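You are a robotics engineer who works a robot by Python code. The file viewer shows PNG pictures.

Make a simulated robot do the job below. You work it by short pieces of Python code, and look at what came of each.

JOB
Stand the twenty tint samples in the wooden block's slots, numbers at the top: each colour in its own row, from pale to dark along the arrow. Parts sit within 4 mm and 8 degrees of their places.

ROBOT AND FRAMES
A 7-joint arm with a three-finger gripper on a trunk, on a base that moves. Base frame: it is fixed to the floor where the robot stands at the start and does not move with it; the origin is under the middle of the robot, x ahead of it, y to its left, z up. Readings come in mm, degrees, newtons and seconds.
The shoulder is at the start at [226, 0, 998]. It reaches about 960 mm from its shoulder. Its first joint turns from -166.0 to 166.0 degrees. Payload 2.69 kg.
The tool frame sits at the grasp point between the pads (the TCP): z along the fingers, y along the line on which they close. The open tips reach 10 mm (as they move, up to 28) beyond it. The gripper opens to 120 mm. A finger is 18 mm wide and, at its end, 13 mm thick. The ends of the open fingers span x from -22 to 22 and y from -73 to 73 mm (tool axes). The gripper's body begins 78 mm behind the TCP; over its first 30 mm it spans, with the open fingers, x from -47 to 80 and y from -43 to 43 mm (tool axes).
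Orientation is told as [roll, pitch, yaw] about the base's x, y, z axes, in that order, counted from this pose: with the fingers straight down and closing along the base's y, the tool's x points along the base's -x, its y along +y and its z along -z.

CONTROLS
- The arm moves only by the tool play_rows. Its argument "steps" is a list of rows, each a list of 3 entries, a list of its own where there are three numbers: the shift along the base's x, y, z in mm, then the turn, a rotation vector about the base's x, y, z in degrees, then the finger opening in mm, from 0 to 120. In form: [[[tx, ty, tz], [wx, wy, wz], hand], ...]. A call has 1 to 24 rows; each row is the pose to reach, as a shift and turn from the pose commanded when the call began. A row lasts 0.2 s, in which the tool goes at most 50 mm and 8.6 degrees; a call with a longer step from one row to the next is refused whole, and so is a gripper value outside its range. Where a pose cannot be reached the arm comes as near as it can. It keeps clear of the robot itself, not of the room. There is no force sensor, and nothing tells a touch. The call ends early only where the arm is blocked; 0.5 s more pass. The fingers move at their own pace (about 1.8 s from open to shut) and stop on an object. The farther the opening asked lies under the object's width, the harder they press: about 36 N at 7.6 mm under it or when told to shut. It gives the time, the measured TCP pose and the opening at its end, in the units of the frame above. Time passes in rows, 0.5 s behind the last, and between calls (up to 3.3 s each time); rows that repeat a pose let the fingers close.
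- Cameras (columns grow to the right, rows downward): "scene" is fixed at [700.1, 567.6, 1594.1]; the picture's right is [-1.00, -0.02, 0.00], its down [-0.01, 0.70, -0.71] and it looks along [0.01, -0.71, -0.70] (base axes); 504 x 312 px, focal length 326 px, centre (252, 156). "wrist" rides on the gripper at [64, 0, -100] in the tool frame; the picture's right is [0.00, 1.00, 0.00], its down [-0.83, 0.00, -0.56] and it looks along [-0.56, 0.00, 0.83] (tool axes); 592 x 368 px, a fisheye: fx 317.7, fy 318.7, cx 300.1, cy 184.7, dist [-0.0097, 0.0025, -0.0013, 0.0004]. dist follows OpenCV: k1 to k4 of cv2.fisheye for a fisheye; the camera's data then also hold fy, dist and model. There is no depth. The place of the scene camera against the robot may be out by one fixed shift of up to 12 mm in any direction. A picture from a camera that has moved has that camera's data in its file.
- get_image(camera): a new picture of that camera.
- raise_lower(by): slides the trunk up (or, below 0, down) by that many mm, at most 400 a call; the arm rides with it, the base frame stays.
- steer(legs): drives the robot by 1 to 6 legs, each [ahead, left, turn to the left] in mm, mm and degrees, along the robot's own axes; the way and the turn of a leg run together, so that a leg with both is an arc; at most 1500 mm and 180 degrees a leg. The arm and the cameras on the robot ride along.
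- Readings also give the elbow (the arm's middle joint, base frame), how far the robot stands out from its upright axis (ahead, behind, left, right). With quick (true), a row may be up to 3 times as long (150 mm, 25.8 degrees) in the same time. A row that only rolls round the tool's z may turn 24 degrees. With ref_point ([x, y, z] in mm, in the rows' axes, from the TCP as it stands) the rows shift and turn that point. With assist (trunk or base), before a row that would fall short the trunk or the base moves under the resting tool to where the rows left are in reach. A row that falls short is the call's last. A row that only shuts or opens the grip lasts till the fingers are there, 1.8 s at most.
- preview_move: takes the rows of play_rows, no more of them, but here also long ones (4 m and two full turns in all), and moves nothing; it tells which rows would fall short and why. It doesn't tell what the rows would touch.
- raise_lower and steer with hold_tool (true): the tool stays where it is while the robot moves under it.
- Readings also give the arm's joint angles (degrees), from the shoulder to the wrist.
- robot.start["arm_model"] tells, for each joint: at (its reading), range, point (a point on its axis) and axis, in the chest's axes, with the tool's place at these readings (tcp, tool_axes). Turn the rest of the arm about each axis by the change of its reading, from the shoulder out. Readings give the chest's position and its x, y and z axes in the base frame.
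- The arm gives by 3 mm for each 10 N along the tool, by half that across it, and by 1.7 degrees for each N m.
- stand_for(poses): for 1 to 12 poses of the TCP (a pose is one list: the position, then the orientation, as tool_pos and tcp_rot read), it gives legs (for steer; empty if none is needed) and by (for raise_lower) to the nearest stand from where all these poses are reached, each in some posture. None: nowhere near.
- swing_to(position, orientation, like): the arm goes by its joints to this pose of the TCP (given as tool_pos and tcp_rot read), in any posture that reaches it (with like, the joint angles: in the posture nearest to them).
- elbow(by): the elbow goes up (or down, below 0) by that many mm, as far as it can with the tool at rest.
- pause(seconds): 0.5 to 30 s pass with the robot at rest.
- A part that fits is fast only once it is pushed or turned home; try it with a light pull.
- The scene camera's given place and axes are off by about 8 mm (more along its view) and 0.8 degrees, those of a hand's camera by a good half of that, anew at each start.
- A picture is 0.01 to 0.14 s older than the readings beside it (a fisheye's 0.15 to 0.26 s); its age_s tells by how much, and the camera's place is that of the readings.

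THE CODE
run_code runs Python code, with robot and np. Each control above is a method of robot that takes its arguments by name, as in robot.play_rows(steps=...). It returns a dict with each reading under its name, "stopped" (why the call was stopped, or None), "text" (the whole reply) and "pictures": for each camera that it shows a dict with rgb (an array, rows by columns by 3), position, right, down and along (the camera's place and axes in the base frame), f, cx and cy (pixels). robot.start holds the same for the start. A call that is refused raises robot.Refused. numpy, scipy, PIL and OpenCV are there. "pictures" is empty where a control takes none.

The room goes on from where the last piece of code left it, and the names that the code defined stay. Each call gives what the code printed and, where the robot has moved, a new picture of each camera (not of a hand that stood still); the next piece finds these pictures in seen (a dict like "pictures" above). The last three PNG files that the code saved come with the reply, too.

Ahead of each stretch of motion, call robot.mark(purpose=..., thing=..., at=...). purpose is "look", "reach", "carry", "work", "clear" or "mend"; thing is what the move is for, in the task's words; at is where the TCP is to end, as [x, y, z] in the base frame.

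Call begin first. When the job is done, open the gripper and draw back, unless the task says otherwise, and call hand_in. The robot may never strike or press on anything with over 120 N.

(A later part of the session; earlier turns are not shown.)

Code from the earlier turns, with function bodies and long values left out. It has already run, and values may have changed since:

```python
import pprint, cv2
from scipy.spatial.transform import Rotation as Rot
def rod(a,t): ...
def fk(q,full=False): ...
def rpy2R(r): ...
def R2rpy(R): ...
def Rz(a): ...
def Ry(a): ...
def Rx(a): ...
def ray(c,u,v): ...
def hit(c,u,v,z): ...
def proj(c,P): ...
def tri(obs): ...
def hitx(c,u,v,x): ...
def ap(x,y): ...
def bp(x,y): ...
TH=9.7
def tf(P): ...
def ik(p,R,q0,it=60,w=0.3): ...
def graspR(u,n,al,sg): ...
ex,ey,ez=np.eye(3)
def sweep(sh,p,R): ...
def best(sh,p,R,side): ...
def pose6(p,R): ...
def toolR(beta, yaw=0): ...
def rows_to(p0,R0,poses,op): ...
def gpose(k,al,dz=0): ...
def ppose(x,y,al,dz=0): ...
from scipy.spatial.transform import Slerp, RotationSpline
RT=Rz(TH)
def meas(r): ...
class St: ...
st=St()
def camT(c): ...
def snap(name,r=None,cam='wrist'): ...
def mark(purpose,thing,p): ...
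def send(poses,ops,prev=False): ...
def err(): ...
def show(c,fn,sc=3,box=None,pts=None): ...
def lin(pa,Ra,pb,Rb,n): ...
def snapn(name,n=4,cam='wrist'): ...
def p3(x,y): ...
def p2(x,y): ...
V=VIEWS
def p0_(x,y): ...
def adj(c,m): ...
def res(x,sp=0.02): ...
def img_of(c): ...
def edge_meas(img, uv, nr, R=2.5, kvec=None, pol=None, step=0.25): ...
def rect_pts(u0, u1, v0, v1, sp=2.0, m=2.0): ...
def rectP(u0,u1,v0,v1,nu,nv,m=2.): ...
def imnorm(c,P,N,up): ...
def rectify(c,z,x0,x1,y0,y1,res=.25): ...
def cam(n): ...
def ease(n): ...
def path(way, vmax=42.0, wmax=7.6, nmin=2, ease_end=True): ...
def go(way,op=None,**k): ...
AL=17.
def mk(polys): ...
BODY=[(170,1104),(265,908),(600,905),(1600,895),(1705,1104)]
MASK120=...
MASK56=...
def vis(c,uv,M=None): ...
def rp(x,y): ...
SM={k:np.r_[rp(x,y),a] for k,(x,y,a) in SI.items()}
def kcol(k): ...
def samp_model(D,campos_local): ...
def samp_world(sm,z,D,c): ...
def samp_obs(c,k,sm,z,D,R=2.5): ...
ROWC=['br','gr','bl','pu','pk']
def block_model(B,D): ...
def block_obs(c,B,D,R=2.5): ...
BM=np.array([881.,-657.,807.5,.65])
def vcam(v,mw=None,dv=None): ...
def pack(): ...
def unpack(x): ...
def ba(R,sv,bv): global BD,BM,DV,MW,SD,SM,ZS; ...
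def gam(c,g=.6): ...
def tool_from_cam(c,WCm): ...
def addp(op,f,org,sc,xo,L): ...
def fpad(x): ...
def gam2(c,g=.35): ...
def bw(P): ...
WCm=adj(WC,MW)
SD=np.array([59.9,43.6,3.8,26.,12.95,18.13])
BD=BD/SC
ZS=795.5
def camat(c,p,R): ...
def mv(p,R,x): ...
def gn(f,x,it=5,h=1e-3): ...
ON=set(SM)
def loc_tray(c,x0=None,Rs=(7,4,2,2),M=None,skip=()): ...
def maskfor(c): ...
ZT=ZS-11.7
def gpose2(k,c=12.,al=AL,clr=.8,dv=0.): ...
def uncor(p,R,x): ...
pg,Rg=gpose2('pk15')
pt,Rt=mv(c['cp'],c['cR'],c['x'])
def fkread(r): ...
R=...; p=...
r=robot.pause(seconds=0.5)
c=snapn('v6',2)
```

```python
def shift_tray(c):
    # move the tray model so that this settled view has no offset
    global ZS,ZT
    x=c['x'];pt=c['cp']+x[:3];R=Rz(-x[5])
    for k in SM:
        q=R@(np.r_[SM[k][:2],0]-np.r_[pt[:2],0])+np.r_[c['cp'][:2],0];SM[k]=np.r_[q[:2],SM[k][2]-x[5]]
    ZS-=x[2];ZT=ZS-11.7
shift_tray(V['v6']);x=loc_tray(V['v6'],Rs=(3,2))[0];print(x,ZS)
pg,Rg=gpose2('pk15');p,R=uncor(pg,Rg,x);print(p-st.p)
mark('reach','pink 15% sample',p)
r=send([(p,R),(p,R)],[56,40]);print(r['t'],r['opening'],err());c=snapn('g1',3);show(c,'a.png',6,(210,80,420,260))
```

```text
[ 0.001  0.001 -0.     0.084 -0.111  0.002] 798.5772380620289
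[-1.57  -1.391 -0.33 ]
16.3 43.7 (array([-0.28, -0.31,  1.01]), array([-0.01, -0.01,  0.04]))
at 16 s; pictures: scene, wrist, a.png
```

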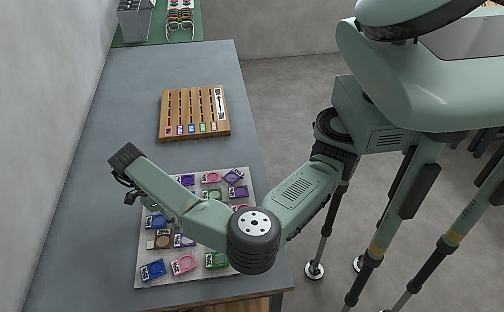

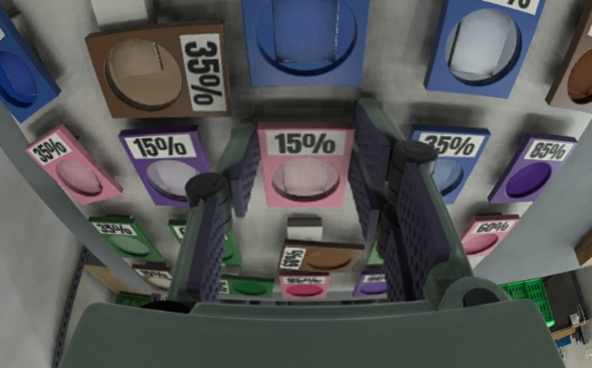

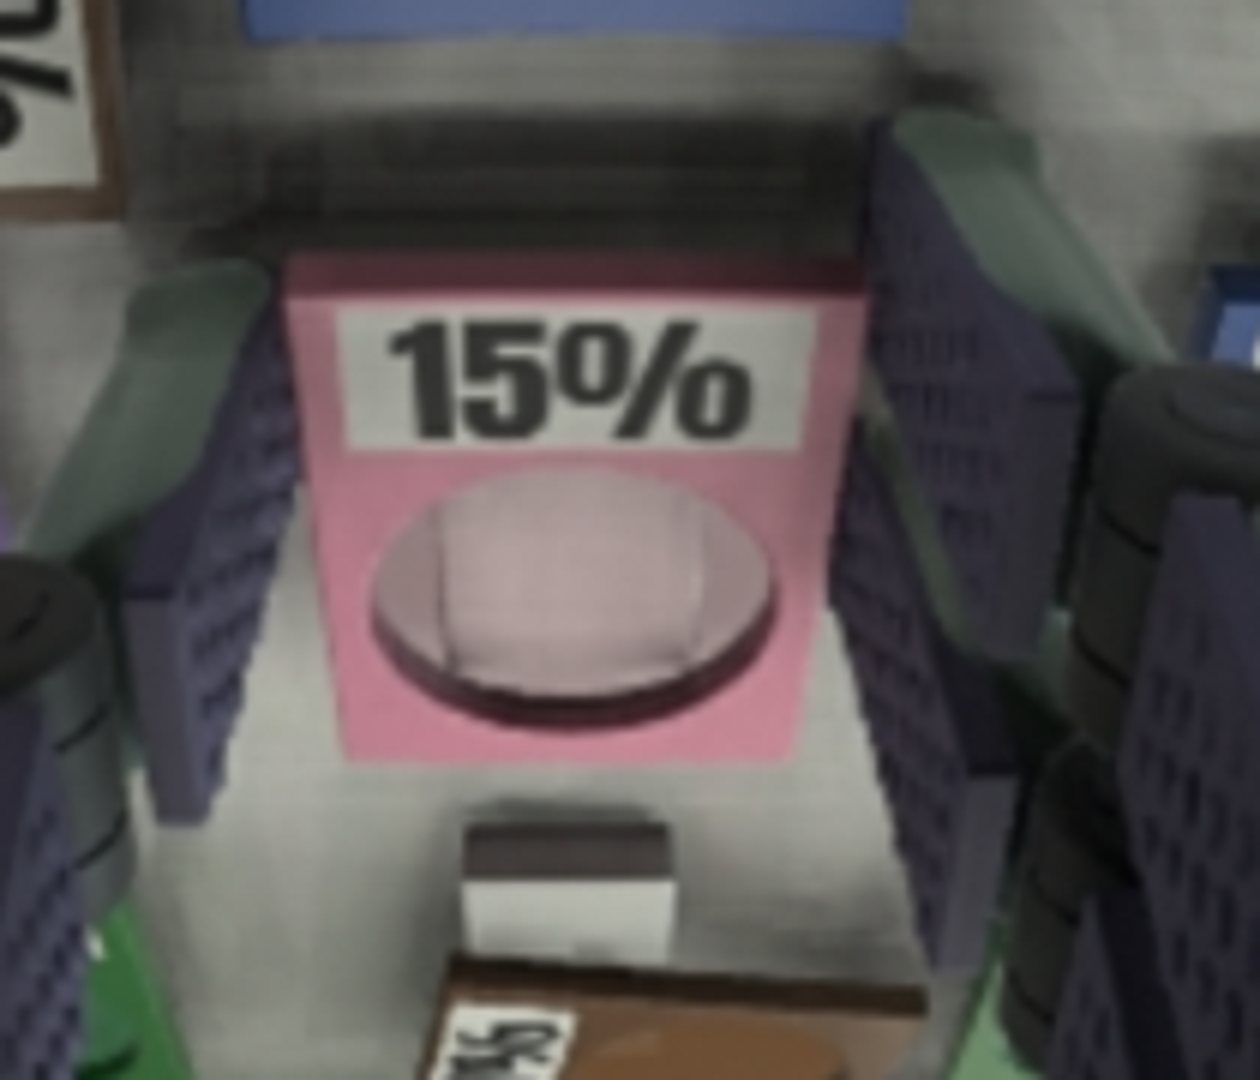

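```python
MASK44=mk([BODY,[(776,368),(783,480),(737,655),(690,690),(665,915),(520,910),(560,600),(555,545),(600,516),(645,505),(690,385)],[(1063,298),(1145,305),(1220,420),(1290,430),(1315,470),(1310,540),(1420,830),(1530,900),(1135,915),(1120,740),(1090,725),(1043,545),(1058,440)]])
def maskfor(c): return c['M'] if 'M' in c else (MASK120 if c['op']>100 else MASK56 if c['op']>49 else MASK44)
def hand_model(D):
    H,W,T,l1,l0,lw=D
    vs=np.linspace(-W/2+2.5,W/2-2.5,16);P=[];N=[];K=[]
    def add(p,n,k): P.append(p);N.append(np.tile(n,(len(p),1)));K.append(np.full(len(p),k))
    add(np.c_[np.full(16,-H/2),vs,0*vs],(-1,0,0),0)
    us=np.linspace(-H/2+2.5,-5,10)
    for sg in (1,-1): add(np.c_[us,np.full(10,sg*W/2),0*us],(0,sg,0),1)
    add(np.c_[np.full(16,H/2),vs,0*vs-T],(1,0,0),2)
    vs=np.linspace(-lw+2,lw-2,14);add(np.c_[np.full(14,l0),vs,0*vs],(-1,0,0),3)
    us=np.linspace(l0+2,27,8)
    for sg in (1,-1): add(np.c_[us,np.full(8,sg*lw),0*us],(0,sg,0),4)
    return np.vstack(P),np.vstack(N).astype(float),np.concatenate(K)
HP,HN,HK=hand_model(SD)
WOOD=np.array([165,125,75.])
def fit_hand(c,k,ps,Rs_,Rr=(4,2,2),prior=(2,.5,2,1,3,1),bg='tray'):
    # pose of the sample (centre of its face; axes u,v,n) in the tool frame
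    cc=dict(c);cc.update(WCm);img=img_of(c);x=np.zeros(6)
    for R in Rr:
        p,Q=mv(ps,Rs_,x);P=HP@Q.T+p;uv,n=imnorm(cc,P,HN@Q.T,Q[:,2])
        kv=np.where(HK[:,None]<3,kcol(k),-kcol(k))
        off,sg=edge_meas(img,uv,n,R,kv)
        if bg!='tray':
            o2,s2=edge_meas(img,uv,n,R,None);off=np.where(HK<3,o2,off);sg=np.where(HK<3,s2,sg)
        ok=sg>5;U=uv+n*off[:,None];sc=max(.5,R/4)
        def f(x):
            p,Q=mv(ps,Rs_,x);e=((proj(cc,HP[ok]@Q.T+p)-U[ok])*n[ok]).sum(1)/sc
            return np.r_[e,x/prior],len(e)
        x,med,sd=gn(f,x)
    e=f(x)[0][:ok.sum()]*sc
    return mv(ps,Rs_,x),x,med,np.array([np.median(e[HK[ok]==j]) if (HK[ok]==j).any() else np.nan for j in range(5)])
def in_hand_from_tray(c,k):
    pt,Rt=mv(c['cp'],c['cR'],c['x']);return Rt.T@(np.r_[SM[k][:2],ZS]-pt),Rt.T@Rz(SM[k][2])
c=V['g1'];print(loc_tray(c,Rs=(3,2,2),skip=['pk15']))
pt,Rt=mv(c['cp'],c['cR'],c['x']);print('true - goal',pt-pg)
hp0,hR0=in_hand_from_tray(c,'pk15');print(hp0,hR0)
(hp,hR),x,med,rs=fit_hand(c,'pk15',hp0,hR0);print(hp,x,med,rs)
```

```text
(array([ 0.489, -0.277,  0.432,  0.025,  0.1  , -0.307]), np.float64(0.23075185988328104), 631, array([0.036, 0.033, 0.032, 0.014, 0.018, 0.013]))
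true - goal [ 0.489 -0.277  0.433]
[-18.035  -0.157  29.194] [[ 0.955 -0.005 -0.296]
 [-0.005 -1.     0.001]
 [-0.296  0.001 -0.955]]
[-18.112  -0.082  29.164] [-0.077  0.075 -0.03  -0.105 -0.423  0.381] 0.09273368801300129 [ 0.033 -0.033 -0.127 -0.136  0.073]
at 16 s; pictures: none, as the robot has not moved
```

```python
BM[2]+=3.1
def slot(row,i,B=None):
    B=BM if B is None else B
    return Rz(B[3])@np.array([(ROWC.index(row)-2)*BD[0],86.9-57.9*i-.6,0])+B[:3]
def stand_pose(row,i,h,hp,hR,dx=0,dy=0):
    # tool pose that holds the sample upright, bottom edge h above the block's top
    Rb=Rz(BM[3]);Q=Rb@np.stack([ez,ey,-ex],1)
    face=slot(row,i)+Rb@np.array([dx-1.95,dy,h+30]);R=Q@hR.T;return face-R@hp,R
def settle(ps,tail=(.28,.04)):
    # replace the last step by a gentle run-out
    (pa,Ra),(pb,Rb)=(ps[-2] if len(ps)>1 else (st.p,st.R)),ps[-1];sl=Slerp([0,1],Rot.from_matrix([Rb,Ra]))
    return ps[:-1]+[(pb+(pa-pb)*t,sl(t).as_matrix()) for t in tail]+[ps[-1]]
def run(ps,ops,chk=True):
    ops=[ops]*len(ps) if np.isscalar(ops) else list(ops)
    if chk:
        t=send(ps[:24],ops[:24],True)
        if 'every row' not in t: print('PREVIEW',t);raise RuntimeError('not in reach')
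    for i in range(0,len(ps),24):
        r=send(ps[i:i+24],ops[i:i+24])
        if r['stopped']: raise RuntimeError('stopped '+str(r['stopped']))
    return r
def lowest(p,R,hp,hR):
    C=np.array([[a*30,b*22,-n] for a in(1,-1) for b in(1,-1) for n in(0,4)])@hR.T+hp
    return (C@R.T+p)
def carry_path(pt,Rt,up=45,over=52):
    return settle(path([(st.p+[0,0,up],st.R),(pt+[0,0,over],Rt),(pt,Rt)],vmax=47,wmax=8.2))
ON.discard('pk15');held=(hp,hR)
pt,Rt=stand_pose('pk',0,12,*held);ps=carry_path(pt,Rt,over=35)
for p,R in ps:print(p.round(1),R2rpy(R).round(1),lowest(p,R,*held)[:,2].min().round(1))
print(send(ps,40,True))
```

```text
[ 930.2 -125.8  845.8] [  0.1 -17.1 179.5] 819.0
[ 930.8 -154.4  868.7] [  0.  -11.2 179.5] 836.7
[ 931.7 -193.5  872.8] [ -0.   -3.2 179.6] 833.8
[ 932.5 -232.6  876.9] [ -0.1   4.7 179.7] 831.6
[ 933.4 -271.7  881. ] [ -0.1  12.7 179.8] 830.3
[ 934.3 -310.8  885.1] [ -0.2  20.7 179.9] 830.0
[ 935.2 -349.9  889.2] [ -0.2  28.7 180. ] 830.7
[ 936.  -389.   893.3] [  -0.2   36.7 -180. ] 832.6
[ 936.9 -428.1  897.4] [  -0.2   44.6 -179.9] 835.7
[ 937.8 -467.2  901.5] [  -0.2   52.6 -179.8] 839.9
[ 938.6 -506.3  905.6] [  -0.2   60.6 -179.6] 845.4
[ 939.5 -545.4  909.7] [  -0.    68.6 -179.5] 851.9
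[ 940.  -567.8  893.1] [   0.1   73.2 -179.3] 837.4
[ 940.  -568.   881.6] [   0.1   73.2 -179.3] 825.8
[ 940.  -568.1  877.8] [   0.1   73.2 -179.3] 822.0
[ 940.  -568.1  877.1] [   0.1   73.2 -179.3] 821.4
every row is in reach
at 16 s; pictures: scene, wrist
```

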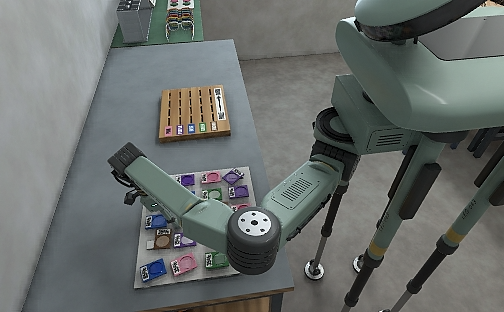

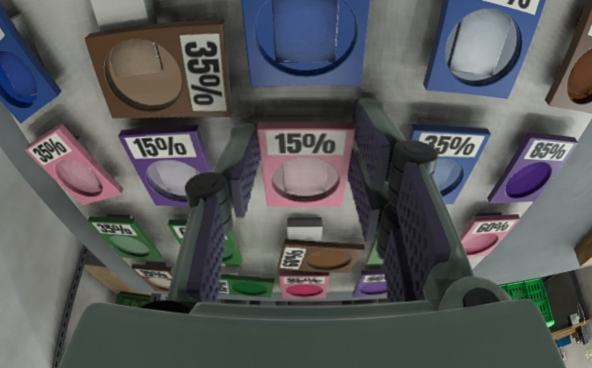

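```python
mark('carry','pink 15% sample to the first pink slot',stand_pose('pk',0,-15,*held)[0])
r=run(ps,40,False);print(r['text'],err());c=snapn('h1',3)
(hp2,hR2),x,med,rs=fit_hand(c,'pk15',*held,bg='block');print(x,med,rs)
cc=camat(c,c['cp'],c['cR']);pts=[[p] for p in proj(cc,block_model(BM,BD)[0])]
for row in ROWC:
    for i in range(4): pts.append(proj(cc,slot(row,i)+np.array([[a*3.1,b*23.2,0] for a,b in((1,1),(1,-1),(-1,-1),(-1,1))])@Rz(BM[3]).T))
show(c,'a.png',3,pts=pts);show(c,'b.png',7,(220,130,430,290))
```

```text
t: 19.8
tool_pos: [1021.3, -402.2, 876.7]
tcp_rot: [-0.5, 73.1, -170.1]
opening: 43.7
joint angles: [18.1, 107.4, 113.2, 101.6, 140.2, 102.9, -121.7]
elbow: [844.1, -117.6, 1091.6]
joints allow a turn about the tool's z of: [300.0, -70.0]
trunk travel left (down, up): [-575.0, 38.0]
robot x, y, heading: [280.3, -73.8, 9.8]
stands out: [709.0, 306.0, 306.0, 505.0]
chest position: [403.7, -50.1, 996.4]
chest axes: [[0.9854, 0.1704, -0.0001], [-0.1704, 0.9854, 0.0], [0.0001, 0.0, 1.0]] (array([-1.09, -0.45, -0.44]), array([0.17, 0.11, 0.04]))
[ 0.057  0.047 -0.101 -0.019  0.082 -0.143] 0.11043883959375556 [ 0.008 -0.019 -0.069 -0.149  0.034]
at 20 s; pictures: scene, wrist, a.png, b.png
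```

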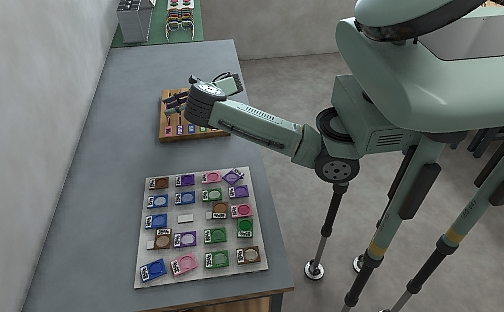

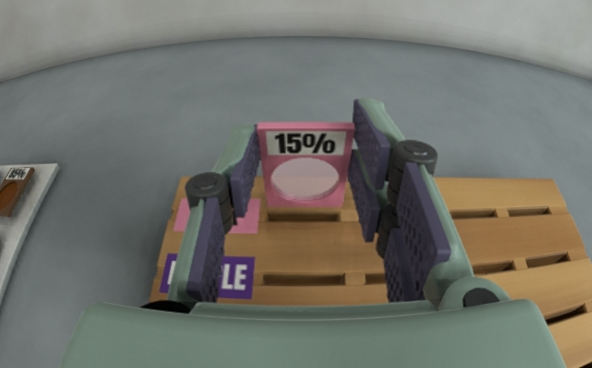

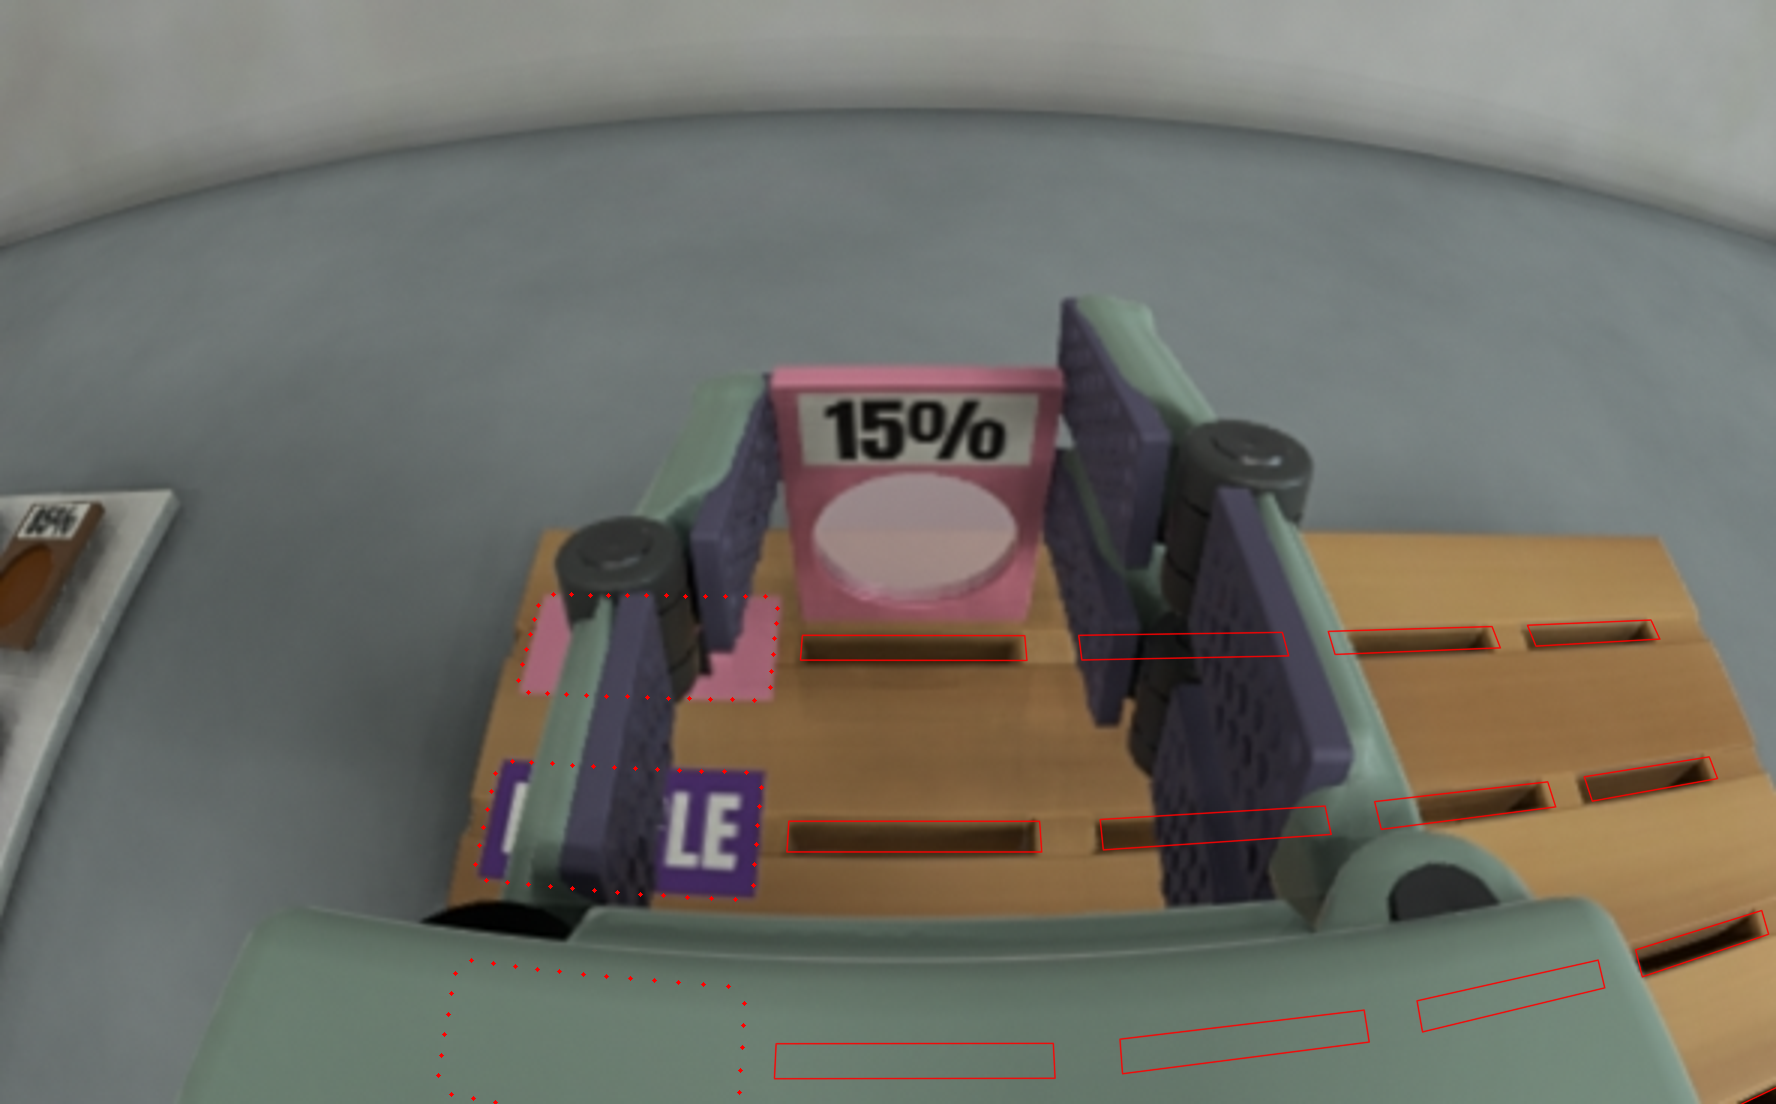

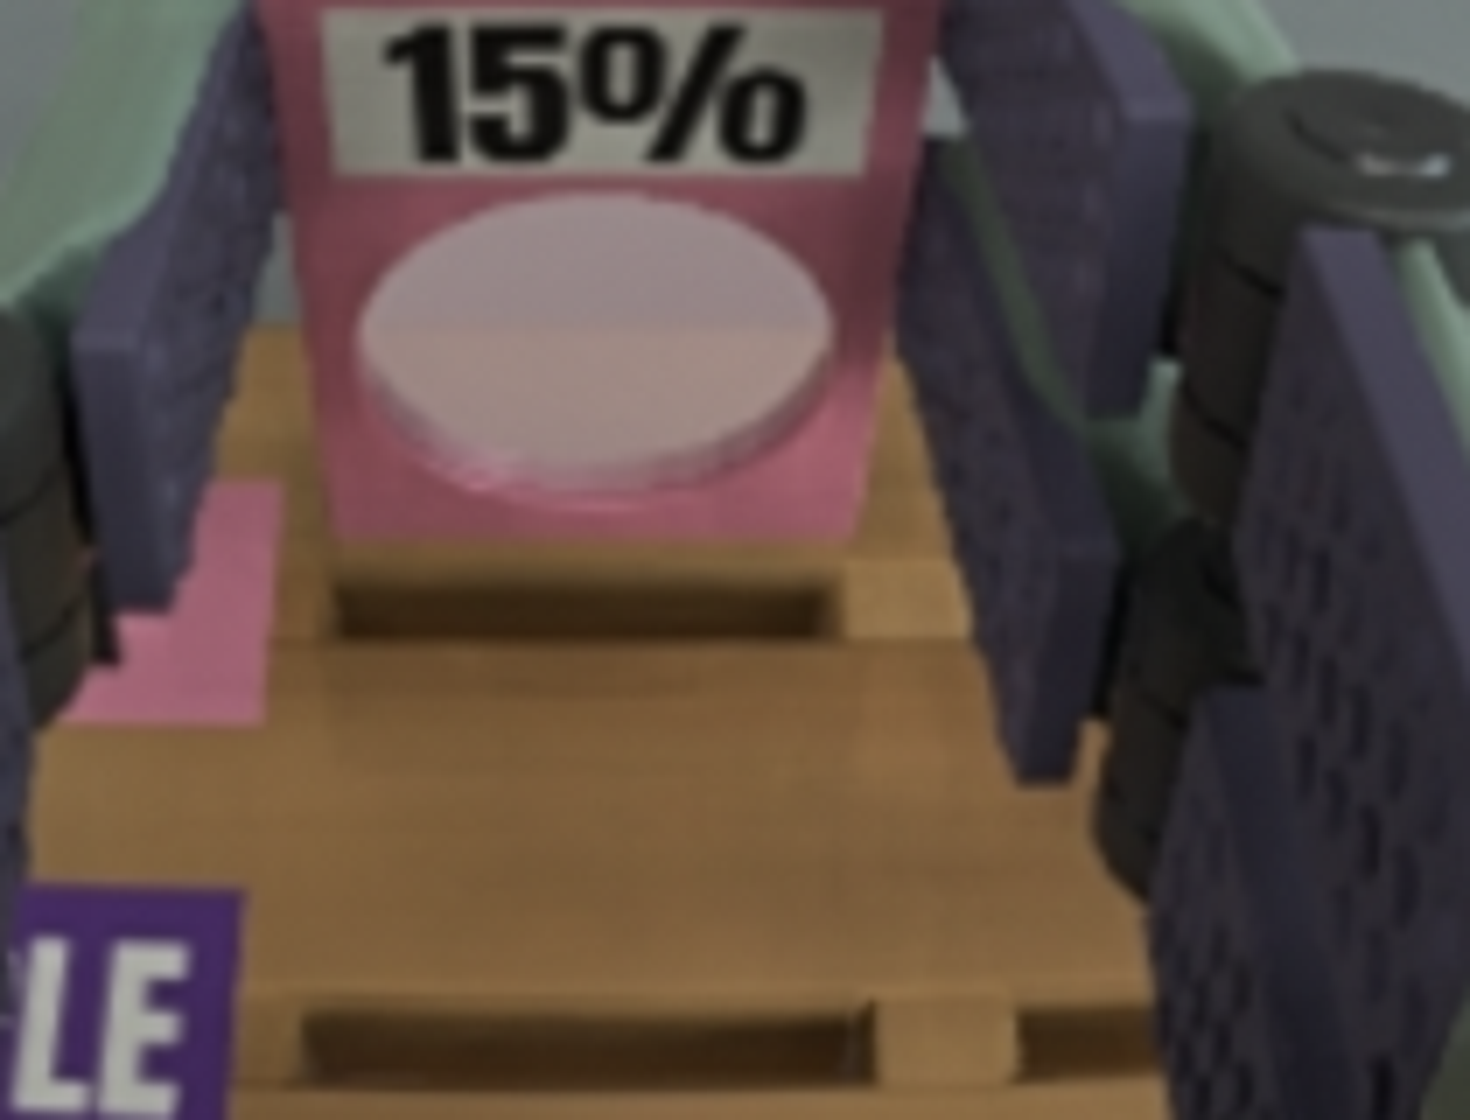

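```python
SL=np.array([3.1,23.1,-1.,0.,-.6,57.9]) # half width, half length, dz, dx, dy, pitch
def slots_model(B,S,rows=None):
    hx,hy,dz,dx,dy,pi=S;Ps=[];Ns=[];I=[]
    vs=np.linspace(-hy+4,hy-4,10);us=np.array([-1.,1.])
    P=np.r_[np.c_[np.full(10,hx),vs],np.c_[np.full(10,-hx),vs],np.c_[us,[hy]*2],np.c_[us,[-hy]*2]]
    N=np.r_[np.tile([1,0],(10,1)),np.tile([-1,0],(10,1)),np.tile([0,1],(2,1)),np.tile([0,-1],(2,1))]
    for r_ in range(5):
        for i in range(4):
            Ps.append(np.c_[P+[(r_-2)*BD[0]+dx,(1.5-i)*pi+dy],np.full(len(P),dz)]);Ns.append(np.c_[N,np.zeros(len(N))]);I.append(np.full(len(P),r_*4+i))
    R=Rz(B[3]);return np.vstack(Ps)@R.T+B[:3],np.vstack(Ns)@R.T,np.concatenate(I)
PLACED=[]
def occl(cc,extra=None):
    m=np.zeros((368,592),np.uint8);Rb=Rz(BM[3])
    for row,i in PLACED:
        C=slot(row,i)+np.array([[a*(3+z/12),b*23.5,z] for a in(1,-1) for b in(1,-1) for z in(0,22,46)])@Rb.T
        cv2.fillConvexPoly(m,cv2.convexHull(np.round(proj(cc,C)).astype(np.int32)),1)
    if extra is not None: cv2.fillConvexPoly(m,cv2.convexHull(np.round(proj(cc,extra)).astype(np.int32)),1)
    return cv2.dilate(m,np.ones((5,5),np.uint8))>0
def slots_obs(cc,R,M):
    P,N,I=slots_model(BM,SL);uv,n=imnorm(cc,P,N,ez)
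    off,sg=edge_meas(img_of(cc),uv,n,R,-np.ones(3)/np.sqrt(3));ok=vis(cc,uv,M)&(sg>12)
    ok&=~np.isin(I,[ROWC.index(r_)*4+i for r_,i in PLACED])
    return uv+n*off[:,None],n,ok
def loc_block(c,x0=None,Rs=(4,2,2),heldpose=None,ret=False):
    x=np.zeros(6) if x0 is None else np.array(x0,float)
    for R in Rs:
        pt,Rt=mv(c['cp'],c['cR'],x);cc=camat(c,pt,Rt)
        M=maskfor(c)|occl(cc,None if heldpose is None else lowest(pt,Rt,*heldpose));cc['M']=M
        u1,n1,o1=slots_obs(cc,R,M);u2,n2,o2=block_obs(cc,BM,BD,R)
        P=np.r_[slots_model(BM,SL)[0][o1],block_model(BM,BD)[0][o2]];U=np.r_[u1[o1],u2[o2]];N=np.r_[n1[o1],n2[o2]];sc=max(.5,R/4)
        def f(x):
            e=((proj(camat(c,*mv(c['cp'],c['cR'],x)),P)-U)*N).sum(1)/sc
            return np.r_[e,x[:3]/3,x[3:]/.25],len(e)
        x,med,sd=gn(f,x)
    c['x']=x
    if ret: return u1,n1,o1,u2,n2,o2
    return x,med,len(P),sd
BV=['v1','v2','h1']
for it in range(2):
    O={v:loc_block(V[v],V[v].get('x') if it else None,(5,3,2) if it==0 else (2,),held if v=='h1' else None,True) for v in BV}
    def f(z):
        S=z[:6];r=[]
        for j,v in enumerate(BV):
            c=V[v];cc=camat(c,*mv(c['cp'],c['cR'],z[6+6*j:12+6*j]));u1,n1,o1,u2,n2,o2=O[v]
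            r+=[((proj(cc,slots_model(BM,S)[0][o1])-u1[o1])*n1[o1]).sum(1)/.5,((proj(cc,block_model(BM,BD)[0][o2])-u2[o2])*n2[o2]).sum(1)/.5]
        e=np.concatenate(r);return np.r_[e,z[6:]/np.tile([5,5,5,1,1,1],3)],len(e)
    z,med,sd=gn(f,np.r_[SL,np.concatenate([V[v]['x'] for v in BV])]);SL=z[:6];print(SL,med,sd[:6]);print(z[6:].reshape(3,6))
print(loc_block(V['h1'],heldpose=held))
```

```text
[ 3.341 23.004 -0.264 -0.551 -0.037 57.907] 0.17930334593303054 [0.017 0.042 0.167 0.05  0.084 0.045]
[[ 1.589  0.619  1.1    0.168 -0.478  0.029]
 [-0.214  0.112  0.811 -0.058 -0.08   0.329]
 [-0.902  0.384  1.455 -0.178 -0.197 -0.098]]
[ 3.35  23.019 -0.205 -0.549 -0.035 57.92 ] 0.18121797300996084 [0.017 0.042 0.166 0.05  0.083 0.045]
[[ 1.659  0.629  1.17   0.159 -0.454  0.03 ]
 [-0.148  0.102  0.857 -0.062 -0.054  0.33 ]
 [-0.829  0.407  1.476 -0.198 -0.139 -0.1  ]]
(array([-0.808,  0.353,  1.529, -0.173, -0.101, -0.092]), np.float64(0.2345541052277298), 186, array([0.174, 0.145, 0.16 , 0.07 , 0.131, 0.039]))
at 20 s; pictures: none, as the robot has not moved
```

```python
def slot(row,i,B=None):
    B=BM if B is None else B
    return Rz(B[3])@np.array([(ROWC.index(row)-2)*BD[0]-.15,(1.5-i)*57.92,0])+B[:3]
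x=V['h1']['x'];held=(hp2,hR2)
ps=[uncor(*stand_pose('pk',0,h,*held),x) for h in (7,2,-4,-10,-14.3,-15,-15)]
r=run(ps,40,False);print(r['t'],r['opening'],err());c=snapn('i1',3)
PLACED.append(('pk',0))
print(loc_block(c,x,heldpose=held))
cc=camat(c,*mv(c['cp'],c['cR'],c['x']));show(c,'a.png',6,(200,90,440,300))
```

```text
21.3 43.7 (array([-0.74, -0.05,  0.54]), array([-0.2 , -0.17, -0.02]))
(array([-0.302,  0.621,  0.726, -0.497,  0.032, -0.039]), np.float64(0.2951581782241481), 164, array([0.102, 0.111, 0.117, 0.062, 0.113, 0.039]))
at 21 s; pictures: scene, wrist, a.png
```

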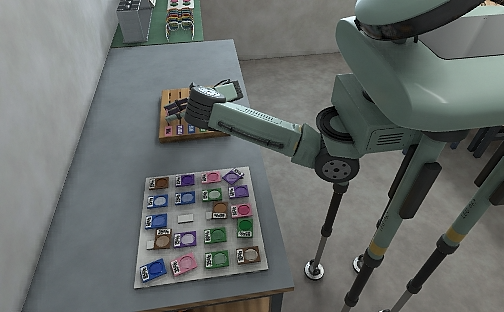

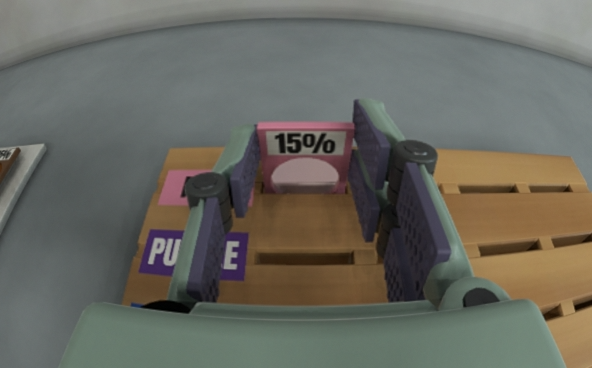

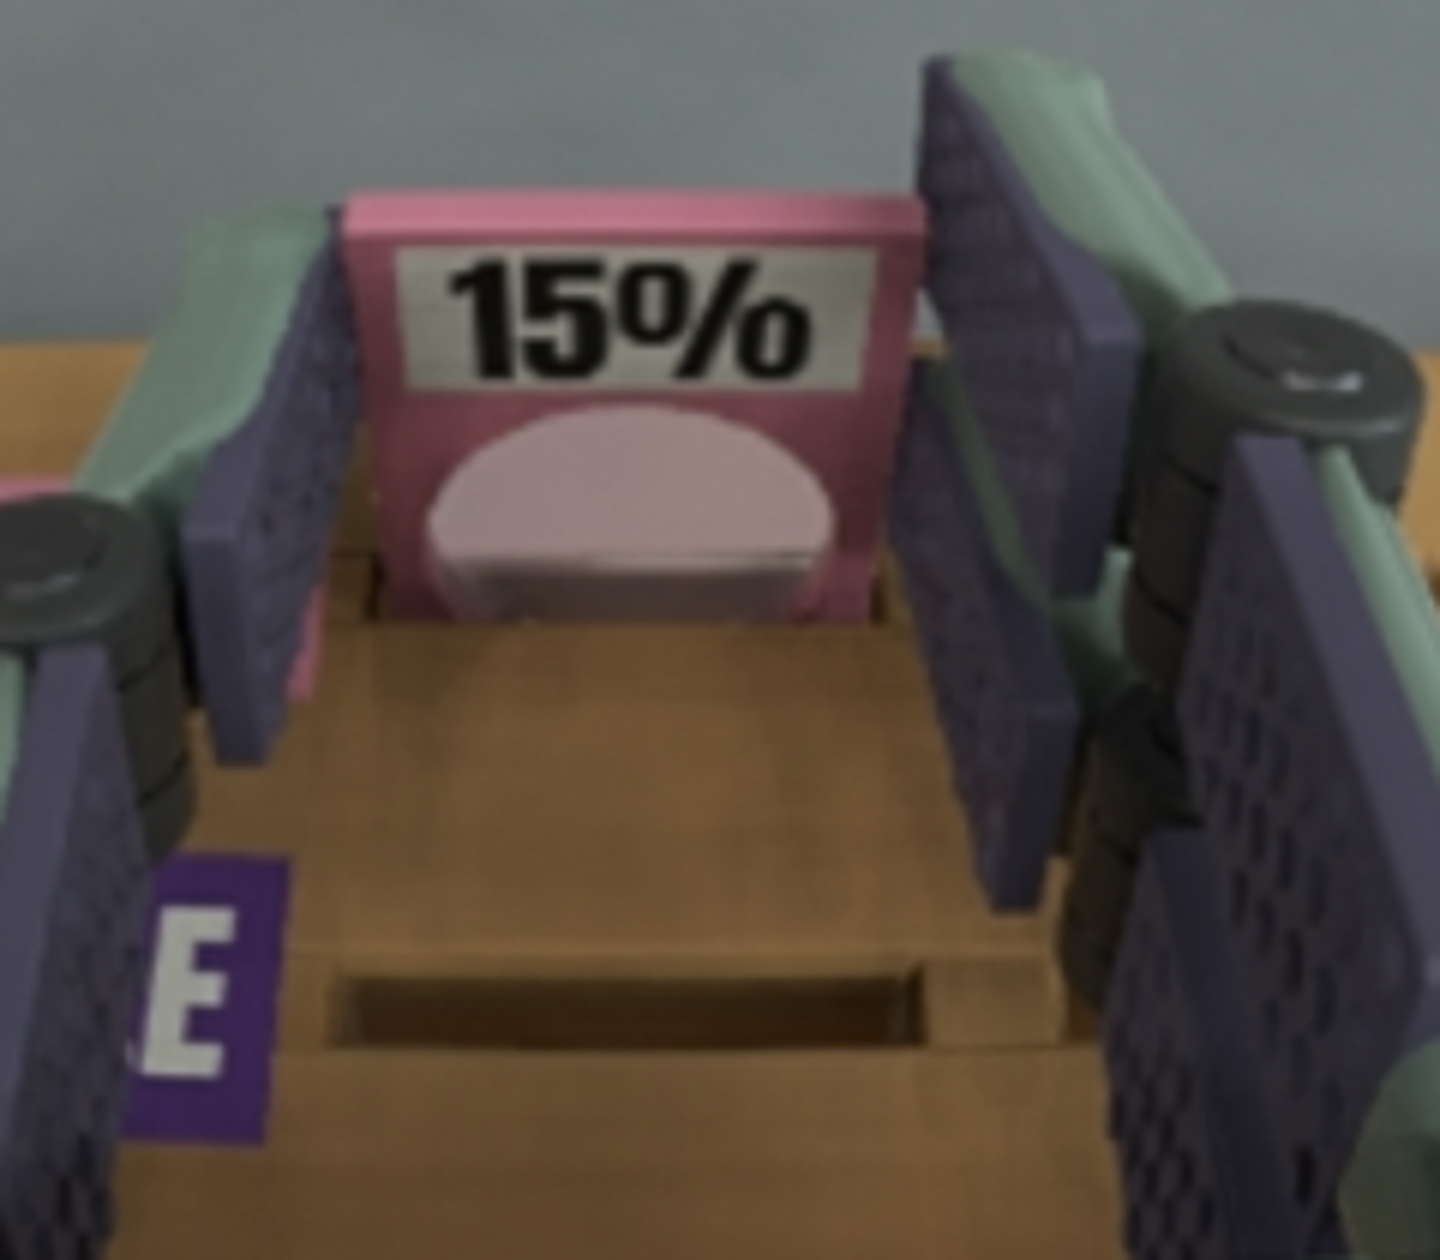

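```python
def fit_top(c,k,ps,Rs_):
    global HP,HN,HK
    sv=HP,HN,HK;m=HK>=2;HP,HN,HK=HP[m],HN[m],HK[m]
    try: return fit_hand(c,k,ps,Rs_,(8,4,2,2),prior=(4,2,4,2,4,2),bg='block')
    finally: HP,HN,HK=sv
def standing(c,k,row,i,hp,hR):
    (p,Q),x,med,rs=fit_top(c,k,hp,hR);pt,Rt=mv(c['cp'],c['cR'],c['x']);Rb=Rz(BM[3])
    top=Rb.T@(Rt@(p+Q@[30,0,-1.95])+pt-slot(row,i));u=Rb.T@Rt@Q[:,0]
    return top,np.degrees(np.arcsin(u[:2])),med
print(standing(V['i1'],'pk15','pk',0,*held))
mark('clear','pink 15% sample',st.p+[-25,0,45])
r=send([(st.p,st.R)],[49]);print(r['t'],r['opening'],err());c=snapn('r1',3);c['M']=MASK44|MASK56
print(loc_block(c,V['i1']['x'],heldpose=held));print(standing(c,'pk15','pk',0,*held));show(c,'a.png',5,(200,90,440,300))
```

```text
(array([-1.404,  0.347, 41.682]), array([-13.981,   0.455]), np.float64(0.056287296428076894))
21.9 49.4 (array([-0.46, -0.19, -1.16]), array([-0.2 , -0.17,  0.08]))
(array([-0.643,  0.911, -0.585, -0.588, -0.075, -0.022]), np.float64(0.3112840862350743), 159, array([0.099, 0.108, 0.117, 0.061, 0.11 , 0.04 ]))
(array([-2.015,  0.539, 41.538]), array([-14.885,   0.42 ]), np.float64(0.06514059456198712))
at 22 s; pictures: scene, wrist, a.png
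```

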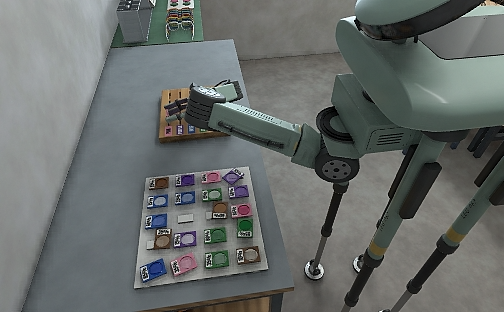

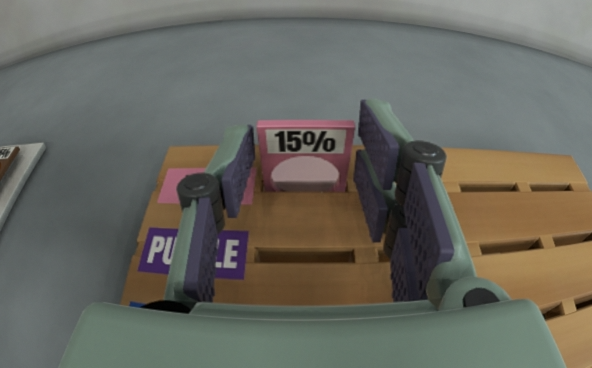

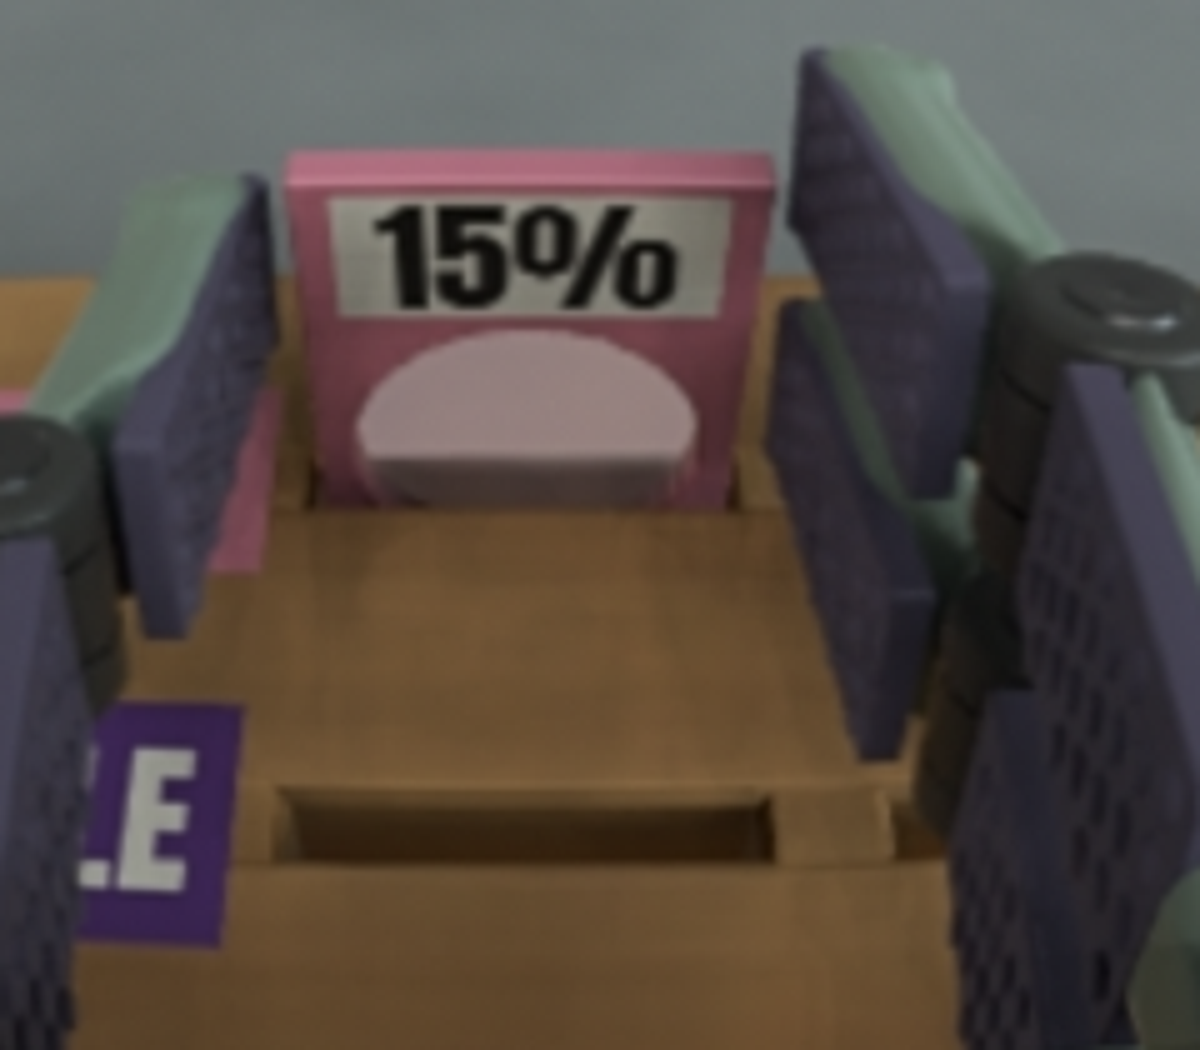

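```python
def boxpts(x0,x1,y0,y1,z0,z1,sp):
    g=[np.linspace(a,b,max(2,int(np.ceil((b-a)/sp))+1)) for a,b in((x0,x1),(y0,y1),(z0,z1))]
    G=np.stack(np.meshgrid(*g,indexing='ij'),-1).reshape(-1,3)
    on=((np.abs(G-[x0,y0,z0])<1e-6)|(np.abs(G-[x1,y1,z1])<1e-6)).any(1);return G[on]
BODYP=np.vstack([boxpts(-47,80,-43,43,-108,-78,8),boxpts(-52,100,-52,52,-170,-108,10),boxpts(-55,55,-55,55,-290,-170,12)])
def grip_pts(op):
    h=op/2;zt=27.8-(max(op,44)-44)*.083
    F=[boxpts(-9,9,-h-13,-h,zt-46,zt,3),boxpts(4,22,h,h+13,zt-46,zt,3),boxpts(-22,-4,h,h+13,zt-46,zt,3),boxpts(-11,11,-h-19,-h-1,-78,zt-42,5),boxpts(-24,24,h+1,h+19,-78,zt-42,5)]
    return np.vstack(F)
def boxdist(P,c,R,hs):
    d=np.abs((P-c)@R)-hs;return (np.linalg.norm(np.maximum(d,0),axis=1)+np.minimum(d.max(1),0)).min()
def obstacles(skip=()):
    Rb=Rz(BM[3]);O={'block':(BM[:3]+Rb@[-12,20,-15],Rb,np.array([132,158,15])),'tray':(np.array([864,-126,ZT-20]),np.eye(3),np.array([175,190,20])),'table':(np.array([960,-600,ZT-55]),np.eye(3),np.array([330,750,50]))}
    for k in ON:O[k]=(np.r_[SM[k][:2],ZS-2],Rz(SM[k][2]),np.array([30,22,2]))
    for row,i in PLACED:O['%s@%d'%(row,i)]=(slot(row,i)+[0,0,14],Rb,np.array([2,22,30]))
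    return {k:v for k,v in O.items() if k not in skip}
def clearance(ps,ops,heldpose=None,skip=(),sub=3,start=None,lim=9):
    ops=[ops]*len(ps) if np.isscalar(ops) else list(ops);O=obstacles(skip);best={}
    W=[start or (st.p,st.R)]+list(ps);oo=[ops[0]]+ops
    for j in range(len(ps)):
        for (p,R) in lin(*W[j],*W[j+1],sub):
            G=np.vstack([grip_pts(max(44,oo[j+1])),BODYP]+([boxpts(-30,30,-22,22,-4,0,4)@heldpose[1].T+heldpose[0]] if heldpose else []))@R.T+p
            G=G[G[:,2]<870]
            if len(G)==0: continue
            for k,(c_,Q,hs) in O.items():
                d=boxdist(G,c_,Q,hs)
                if d<best.get(k,(lim,))[0]:best[k]=(round(float(d),1),j)
    return best
for k,cc_ in (('pk35',12),('pk35',14),('pk60',12),('pk85',12),('gr85',12)):
    g=gpose2(k,cc_);print(k,cc_,clearance([g],54,start=(g[0]+[0,0,14],g[1])))
def reach_path(pt,Rt,back=True):
    way=[(st.p+[-22,0,12],st.R),(st.p+[-28,22,62],st.R)] if back else []
    way+=[(pt+[0,0,40],Rt),(pt,Rt)]
    return settle(path(way,vmax=47,wmax=8.2))
pg,Rg=gpose2('pk35',14);ps=reach_path(pg+[0,0,14],Rg);ops=[49,49]+[54]*(len(ps)-2)
for p,R in ps:print(p.round(1),R2rpy(R).round(1))
print(clearance(ps,ops,lim=20),send(ps,ops,True))
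```

```text
pk35 12 {'bl85': (3.2, 0), 'pk35': (5.0, 0), 'tray': (1.6, 0), 'table': (6.6, 0)}
pk35 14 {'bl85': (5.2, 0), 'pk35': (5.0, 0), 'tray': (1.6, 0), 'table': (6.6, 0)}
pk60 12 {'pk60': (5.0, 0), 'tray': (1.6, 0), 'table': (6.6, 0)}
pk85 12 {'pk85': (5.0, 0), 'gr85': (-1.9, 0), 'br60': (-1.9, 0), 'tray': (1.6, 0), 'table': (6.6, 0)}
gr85 12 {'gr85': (5.0, 0), 'tray': (1.6, 0), 'table': (6.6, 0)}
[ 921.5 -565.4  864.2] [ -1.   73.  179.7]
[ 913.6 -545.3  904.2] [  -0.7   72.5 -179.9]
[ 914.3 -500.3  907.7] [   1.6   65.9 -176.8]
[ 915.9 -454.4  904.8] [   2.9   58.6 -174.6]
[ 917.5 -408.4  901.9] [   3.5   51.4 -173.1]
[ 919.  -362.5  899. ] [   3.7   44.1 -171.9]
[ 920.6 -316.5  896.2] [   3.8   36.9 -170.8]
[ 922.2 -270.6  893.3] [   3.7   29.6 -169.8]
[ 923.7 -224.6  890.4] [   3.4   22.3 -168.9]
[ 925.3 -178.6  887.5] [   3.    15.1 -168. ]
[ 926.9 -132.7  884.6] [   2.6    7.8 -167.1]
[928.4 -86.7 881.7] [   2.     0.6 -166.1]
[930.  -40.8 878.8] [   1.3   -6.7 -165. ]
[931.5   5.2 875.7] [   0.4  -13.9 -163.8]
[932.2  25.  850.8] [   0.   -17.  -163.2]
[932.2  25.1 839.2] [   0.   -17.  -163.2]
[932.2  25.1 835.3] [   0.   -17.  -163.2]
[932.2  25.1 834.7] [   0.   -17.  -163.2]
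{'block': (15.2, 0), 'pk@0': (2.0, 0), 'bl85': (9.3, 17), 'pk35': (7.6, 17), 'tray': (15.6, 17), 'pu15': (18.9, 17)} every row is in reach
at 22 s; pictures: scene, wrist
```

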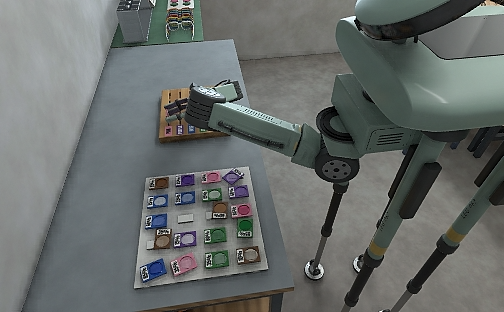

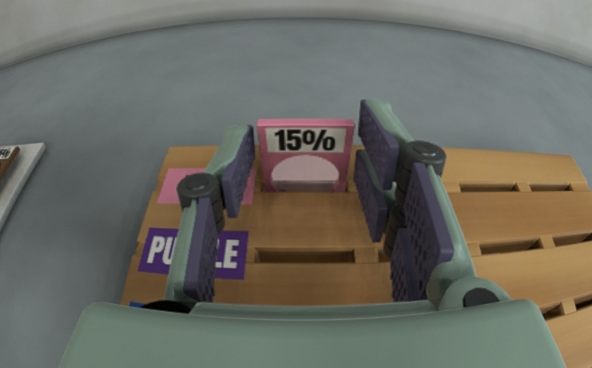

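```python
def path_from(p,R,way,**k):
    sv=st.p,st.R;st.p,st.R=p,R
    try: return path(way,**k)
    finally: st.p,st.R=sv
def reach_path(pt,Rt,back=True,mid=()):
    pre=[];p,R=st.p,st.R;way=[]
    if back:
        pre=[(p+[-9,0,4],R),(p+[-22,0,22],R)];p=pre[-1][0];way=[(p+[-6,18,42],R)]
    return pre+settle(path_from(p,R,way+list(mid)+[(pt+[0,0,34],Rt),(pt,Rt)],vmax=47,wmax=8.2),(.3,.06,.01))
def report(k,c,pg,Rg):
    pt,Rt=mv(c['cp'],c['cR'],c['x']);print(k,'true-goal',(pt-pg).round(1),Rot.from_matrix(Rt@Rg.T).as_rotvec(degrees=True).round(1))
def reach(k,cg=12,op=54,hov=14,al=AL,clr=.8,dv=0,mid=(),back=True,xg=np.zeros(6)):
    global cur
    pg,Rg=gpose2(k,cg,al,clr,dv);p,R=uncor(pg+[0,0,hov],Rg,xg);ps=reach_path(p,R,back,mid);ops=[st.op]*2+[op]*(len(ps)-2)
    cl=clearance(ps,ops,lim=5);print('clear',cl)
    if any(v[0]<.5 for v in cl.values()): raise RuntimeError('too near')
    mark('reach',NAME(k),pg)
    r=run(ps,ops);cur=dict(k=k,cg=cg,al=al,clr=clr,dv=dv,op=op)
    c=snapn('pre_'+k,2);x,med,n,sd=loc_tray(c);print('t',r['t'],'off',x.round(2),round(med,2),n,'read',*err(),r['joint angles']);report(k,c,pg,Rg)
    return c
CN=dict(pk='pink',pu='purple',bl='blue',gr='green',br='brown')
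def NAME(k): return '%s %s%% sample'%(CN[k[:2]],k[2:])
c=reach('pk35',14)
```

```text
clear {'pk@0': (2.1, 0)}
t 26.4 off [ 0.74 -0.31 -0.37 -0.13 -0.06 -0.6 ] 0.32 605 read [ 0.02 -0.14 -1.19] [-0.13 -0.25 -0.3 ] [-65.8, 101.7, 91.7, 95.7, 66.3, 98.8, -46.4]
pk35 true-goal [ 0.7 -0.3 13.6] [-0.1 -0.1 -0.6]
at 26 s; pictures: scene, wrist
```

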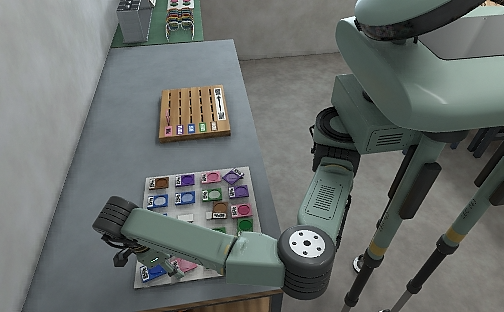

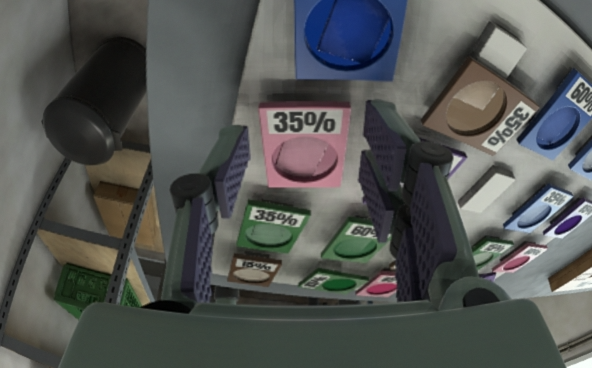

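```python
def refit_sample(c,k):
    cc=camat(c,*mv(c['cp'],c['cR'],c['x']));sm=SM[k].copy()
    for R in (4,2,2):
        uv,n,ok=samp_obs(cc,k,sm,ZS,SD,R)
        def f(x):
            e=((proj(cc,samp_world(x,ZS,SD,cc)[0][ok])-uv[ok])*n[ok]).sum(1)/.5;return np.r_[e,(x-SM[k])/5],len(e)
        sm,med,sd=gn(f,sm)
    d=sm-SM[k];SM[k]=sm;return d.round(2),round(med,2),ok.sum()
def grip(sq=40):
    global held
    k=cur['k'];c=V['pre_'+k];print('refit',refit_sample(c,k))
    pg,Rg=gpose2(k,cur['cg'],cur['al'],cur['clr'],cur['dv']);p,R=uncor(pg,Rg,c['x']);op=st.op
    r=send([(p+[0,0,6],R),(p+[0,0,1],R),(p,R),(p,R)],[op,op,op,sq])
    g=snapn('g_'+k,2);x,med,n,sd=loc_tray(g,c['x'],Rs=(3,2),skip=[k]);report(k,g,pg,Rg)
    held,x,med,rs=fit_hand(g,k,*in_hand_from_tray(g,k),prior=(2,1,2,1,2,1.5));print('t',r['t'],'op',r['opening'],'hand',held[0].round(1),x.round(2),round(med,2),rs.round(2))
    return g
g=grip()
```

```text
refit (array([ 0.23,  0.1 , -0.24]), np.float64(0.16), np.int64(65))
pk35 true-goal [ 0.4 -0.2 -0.2] [-0.1 -0.1  0.1]
t 27.7 op 44.0 hand [-16.1  -0.3  27.9] [ 0.14  0.09 -0.05  0.11 -0.31 -0.02] 0.13 [ 0.06 -0.01 -0.28 -0.65  0.13]
at 28 s; pictures: scene, wrist
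```

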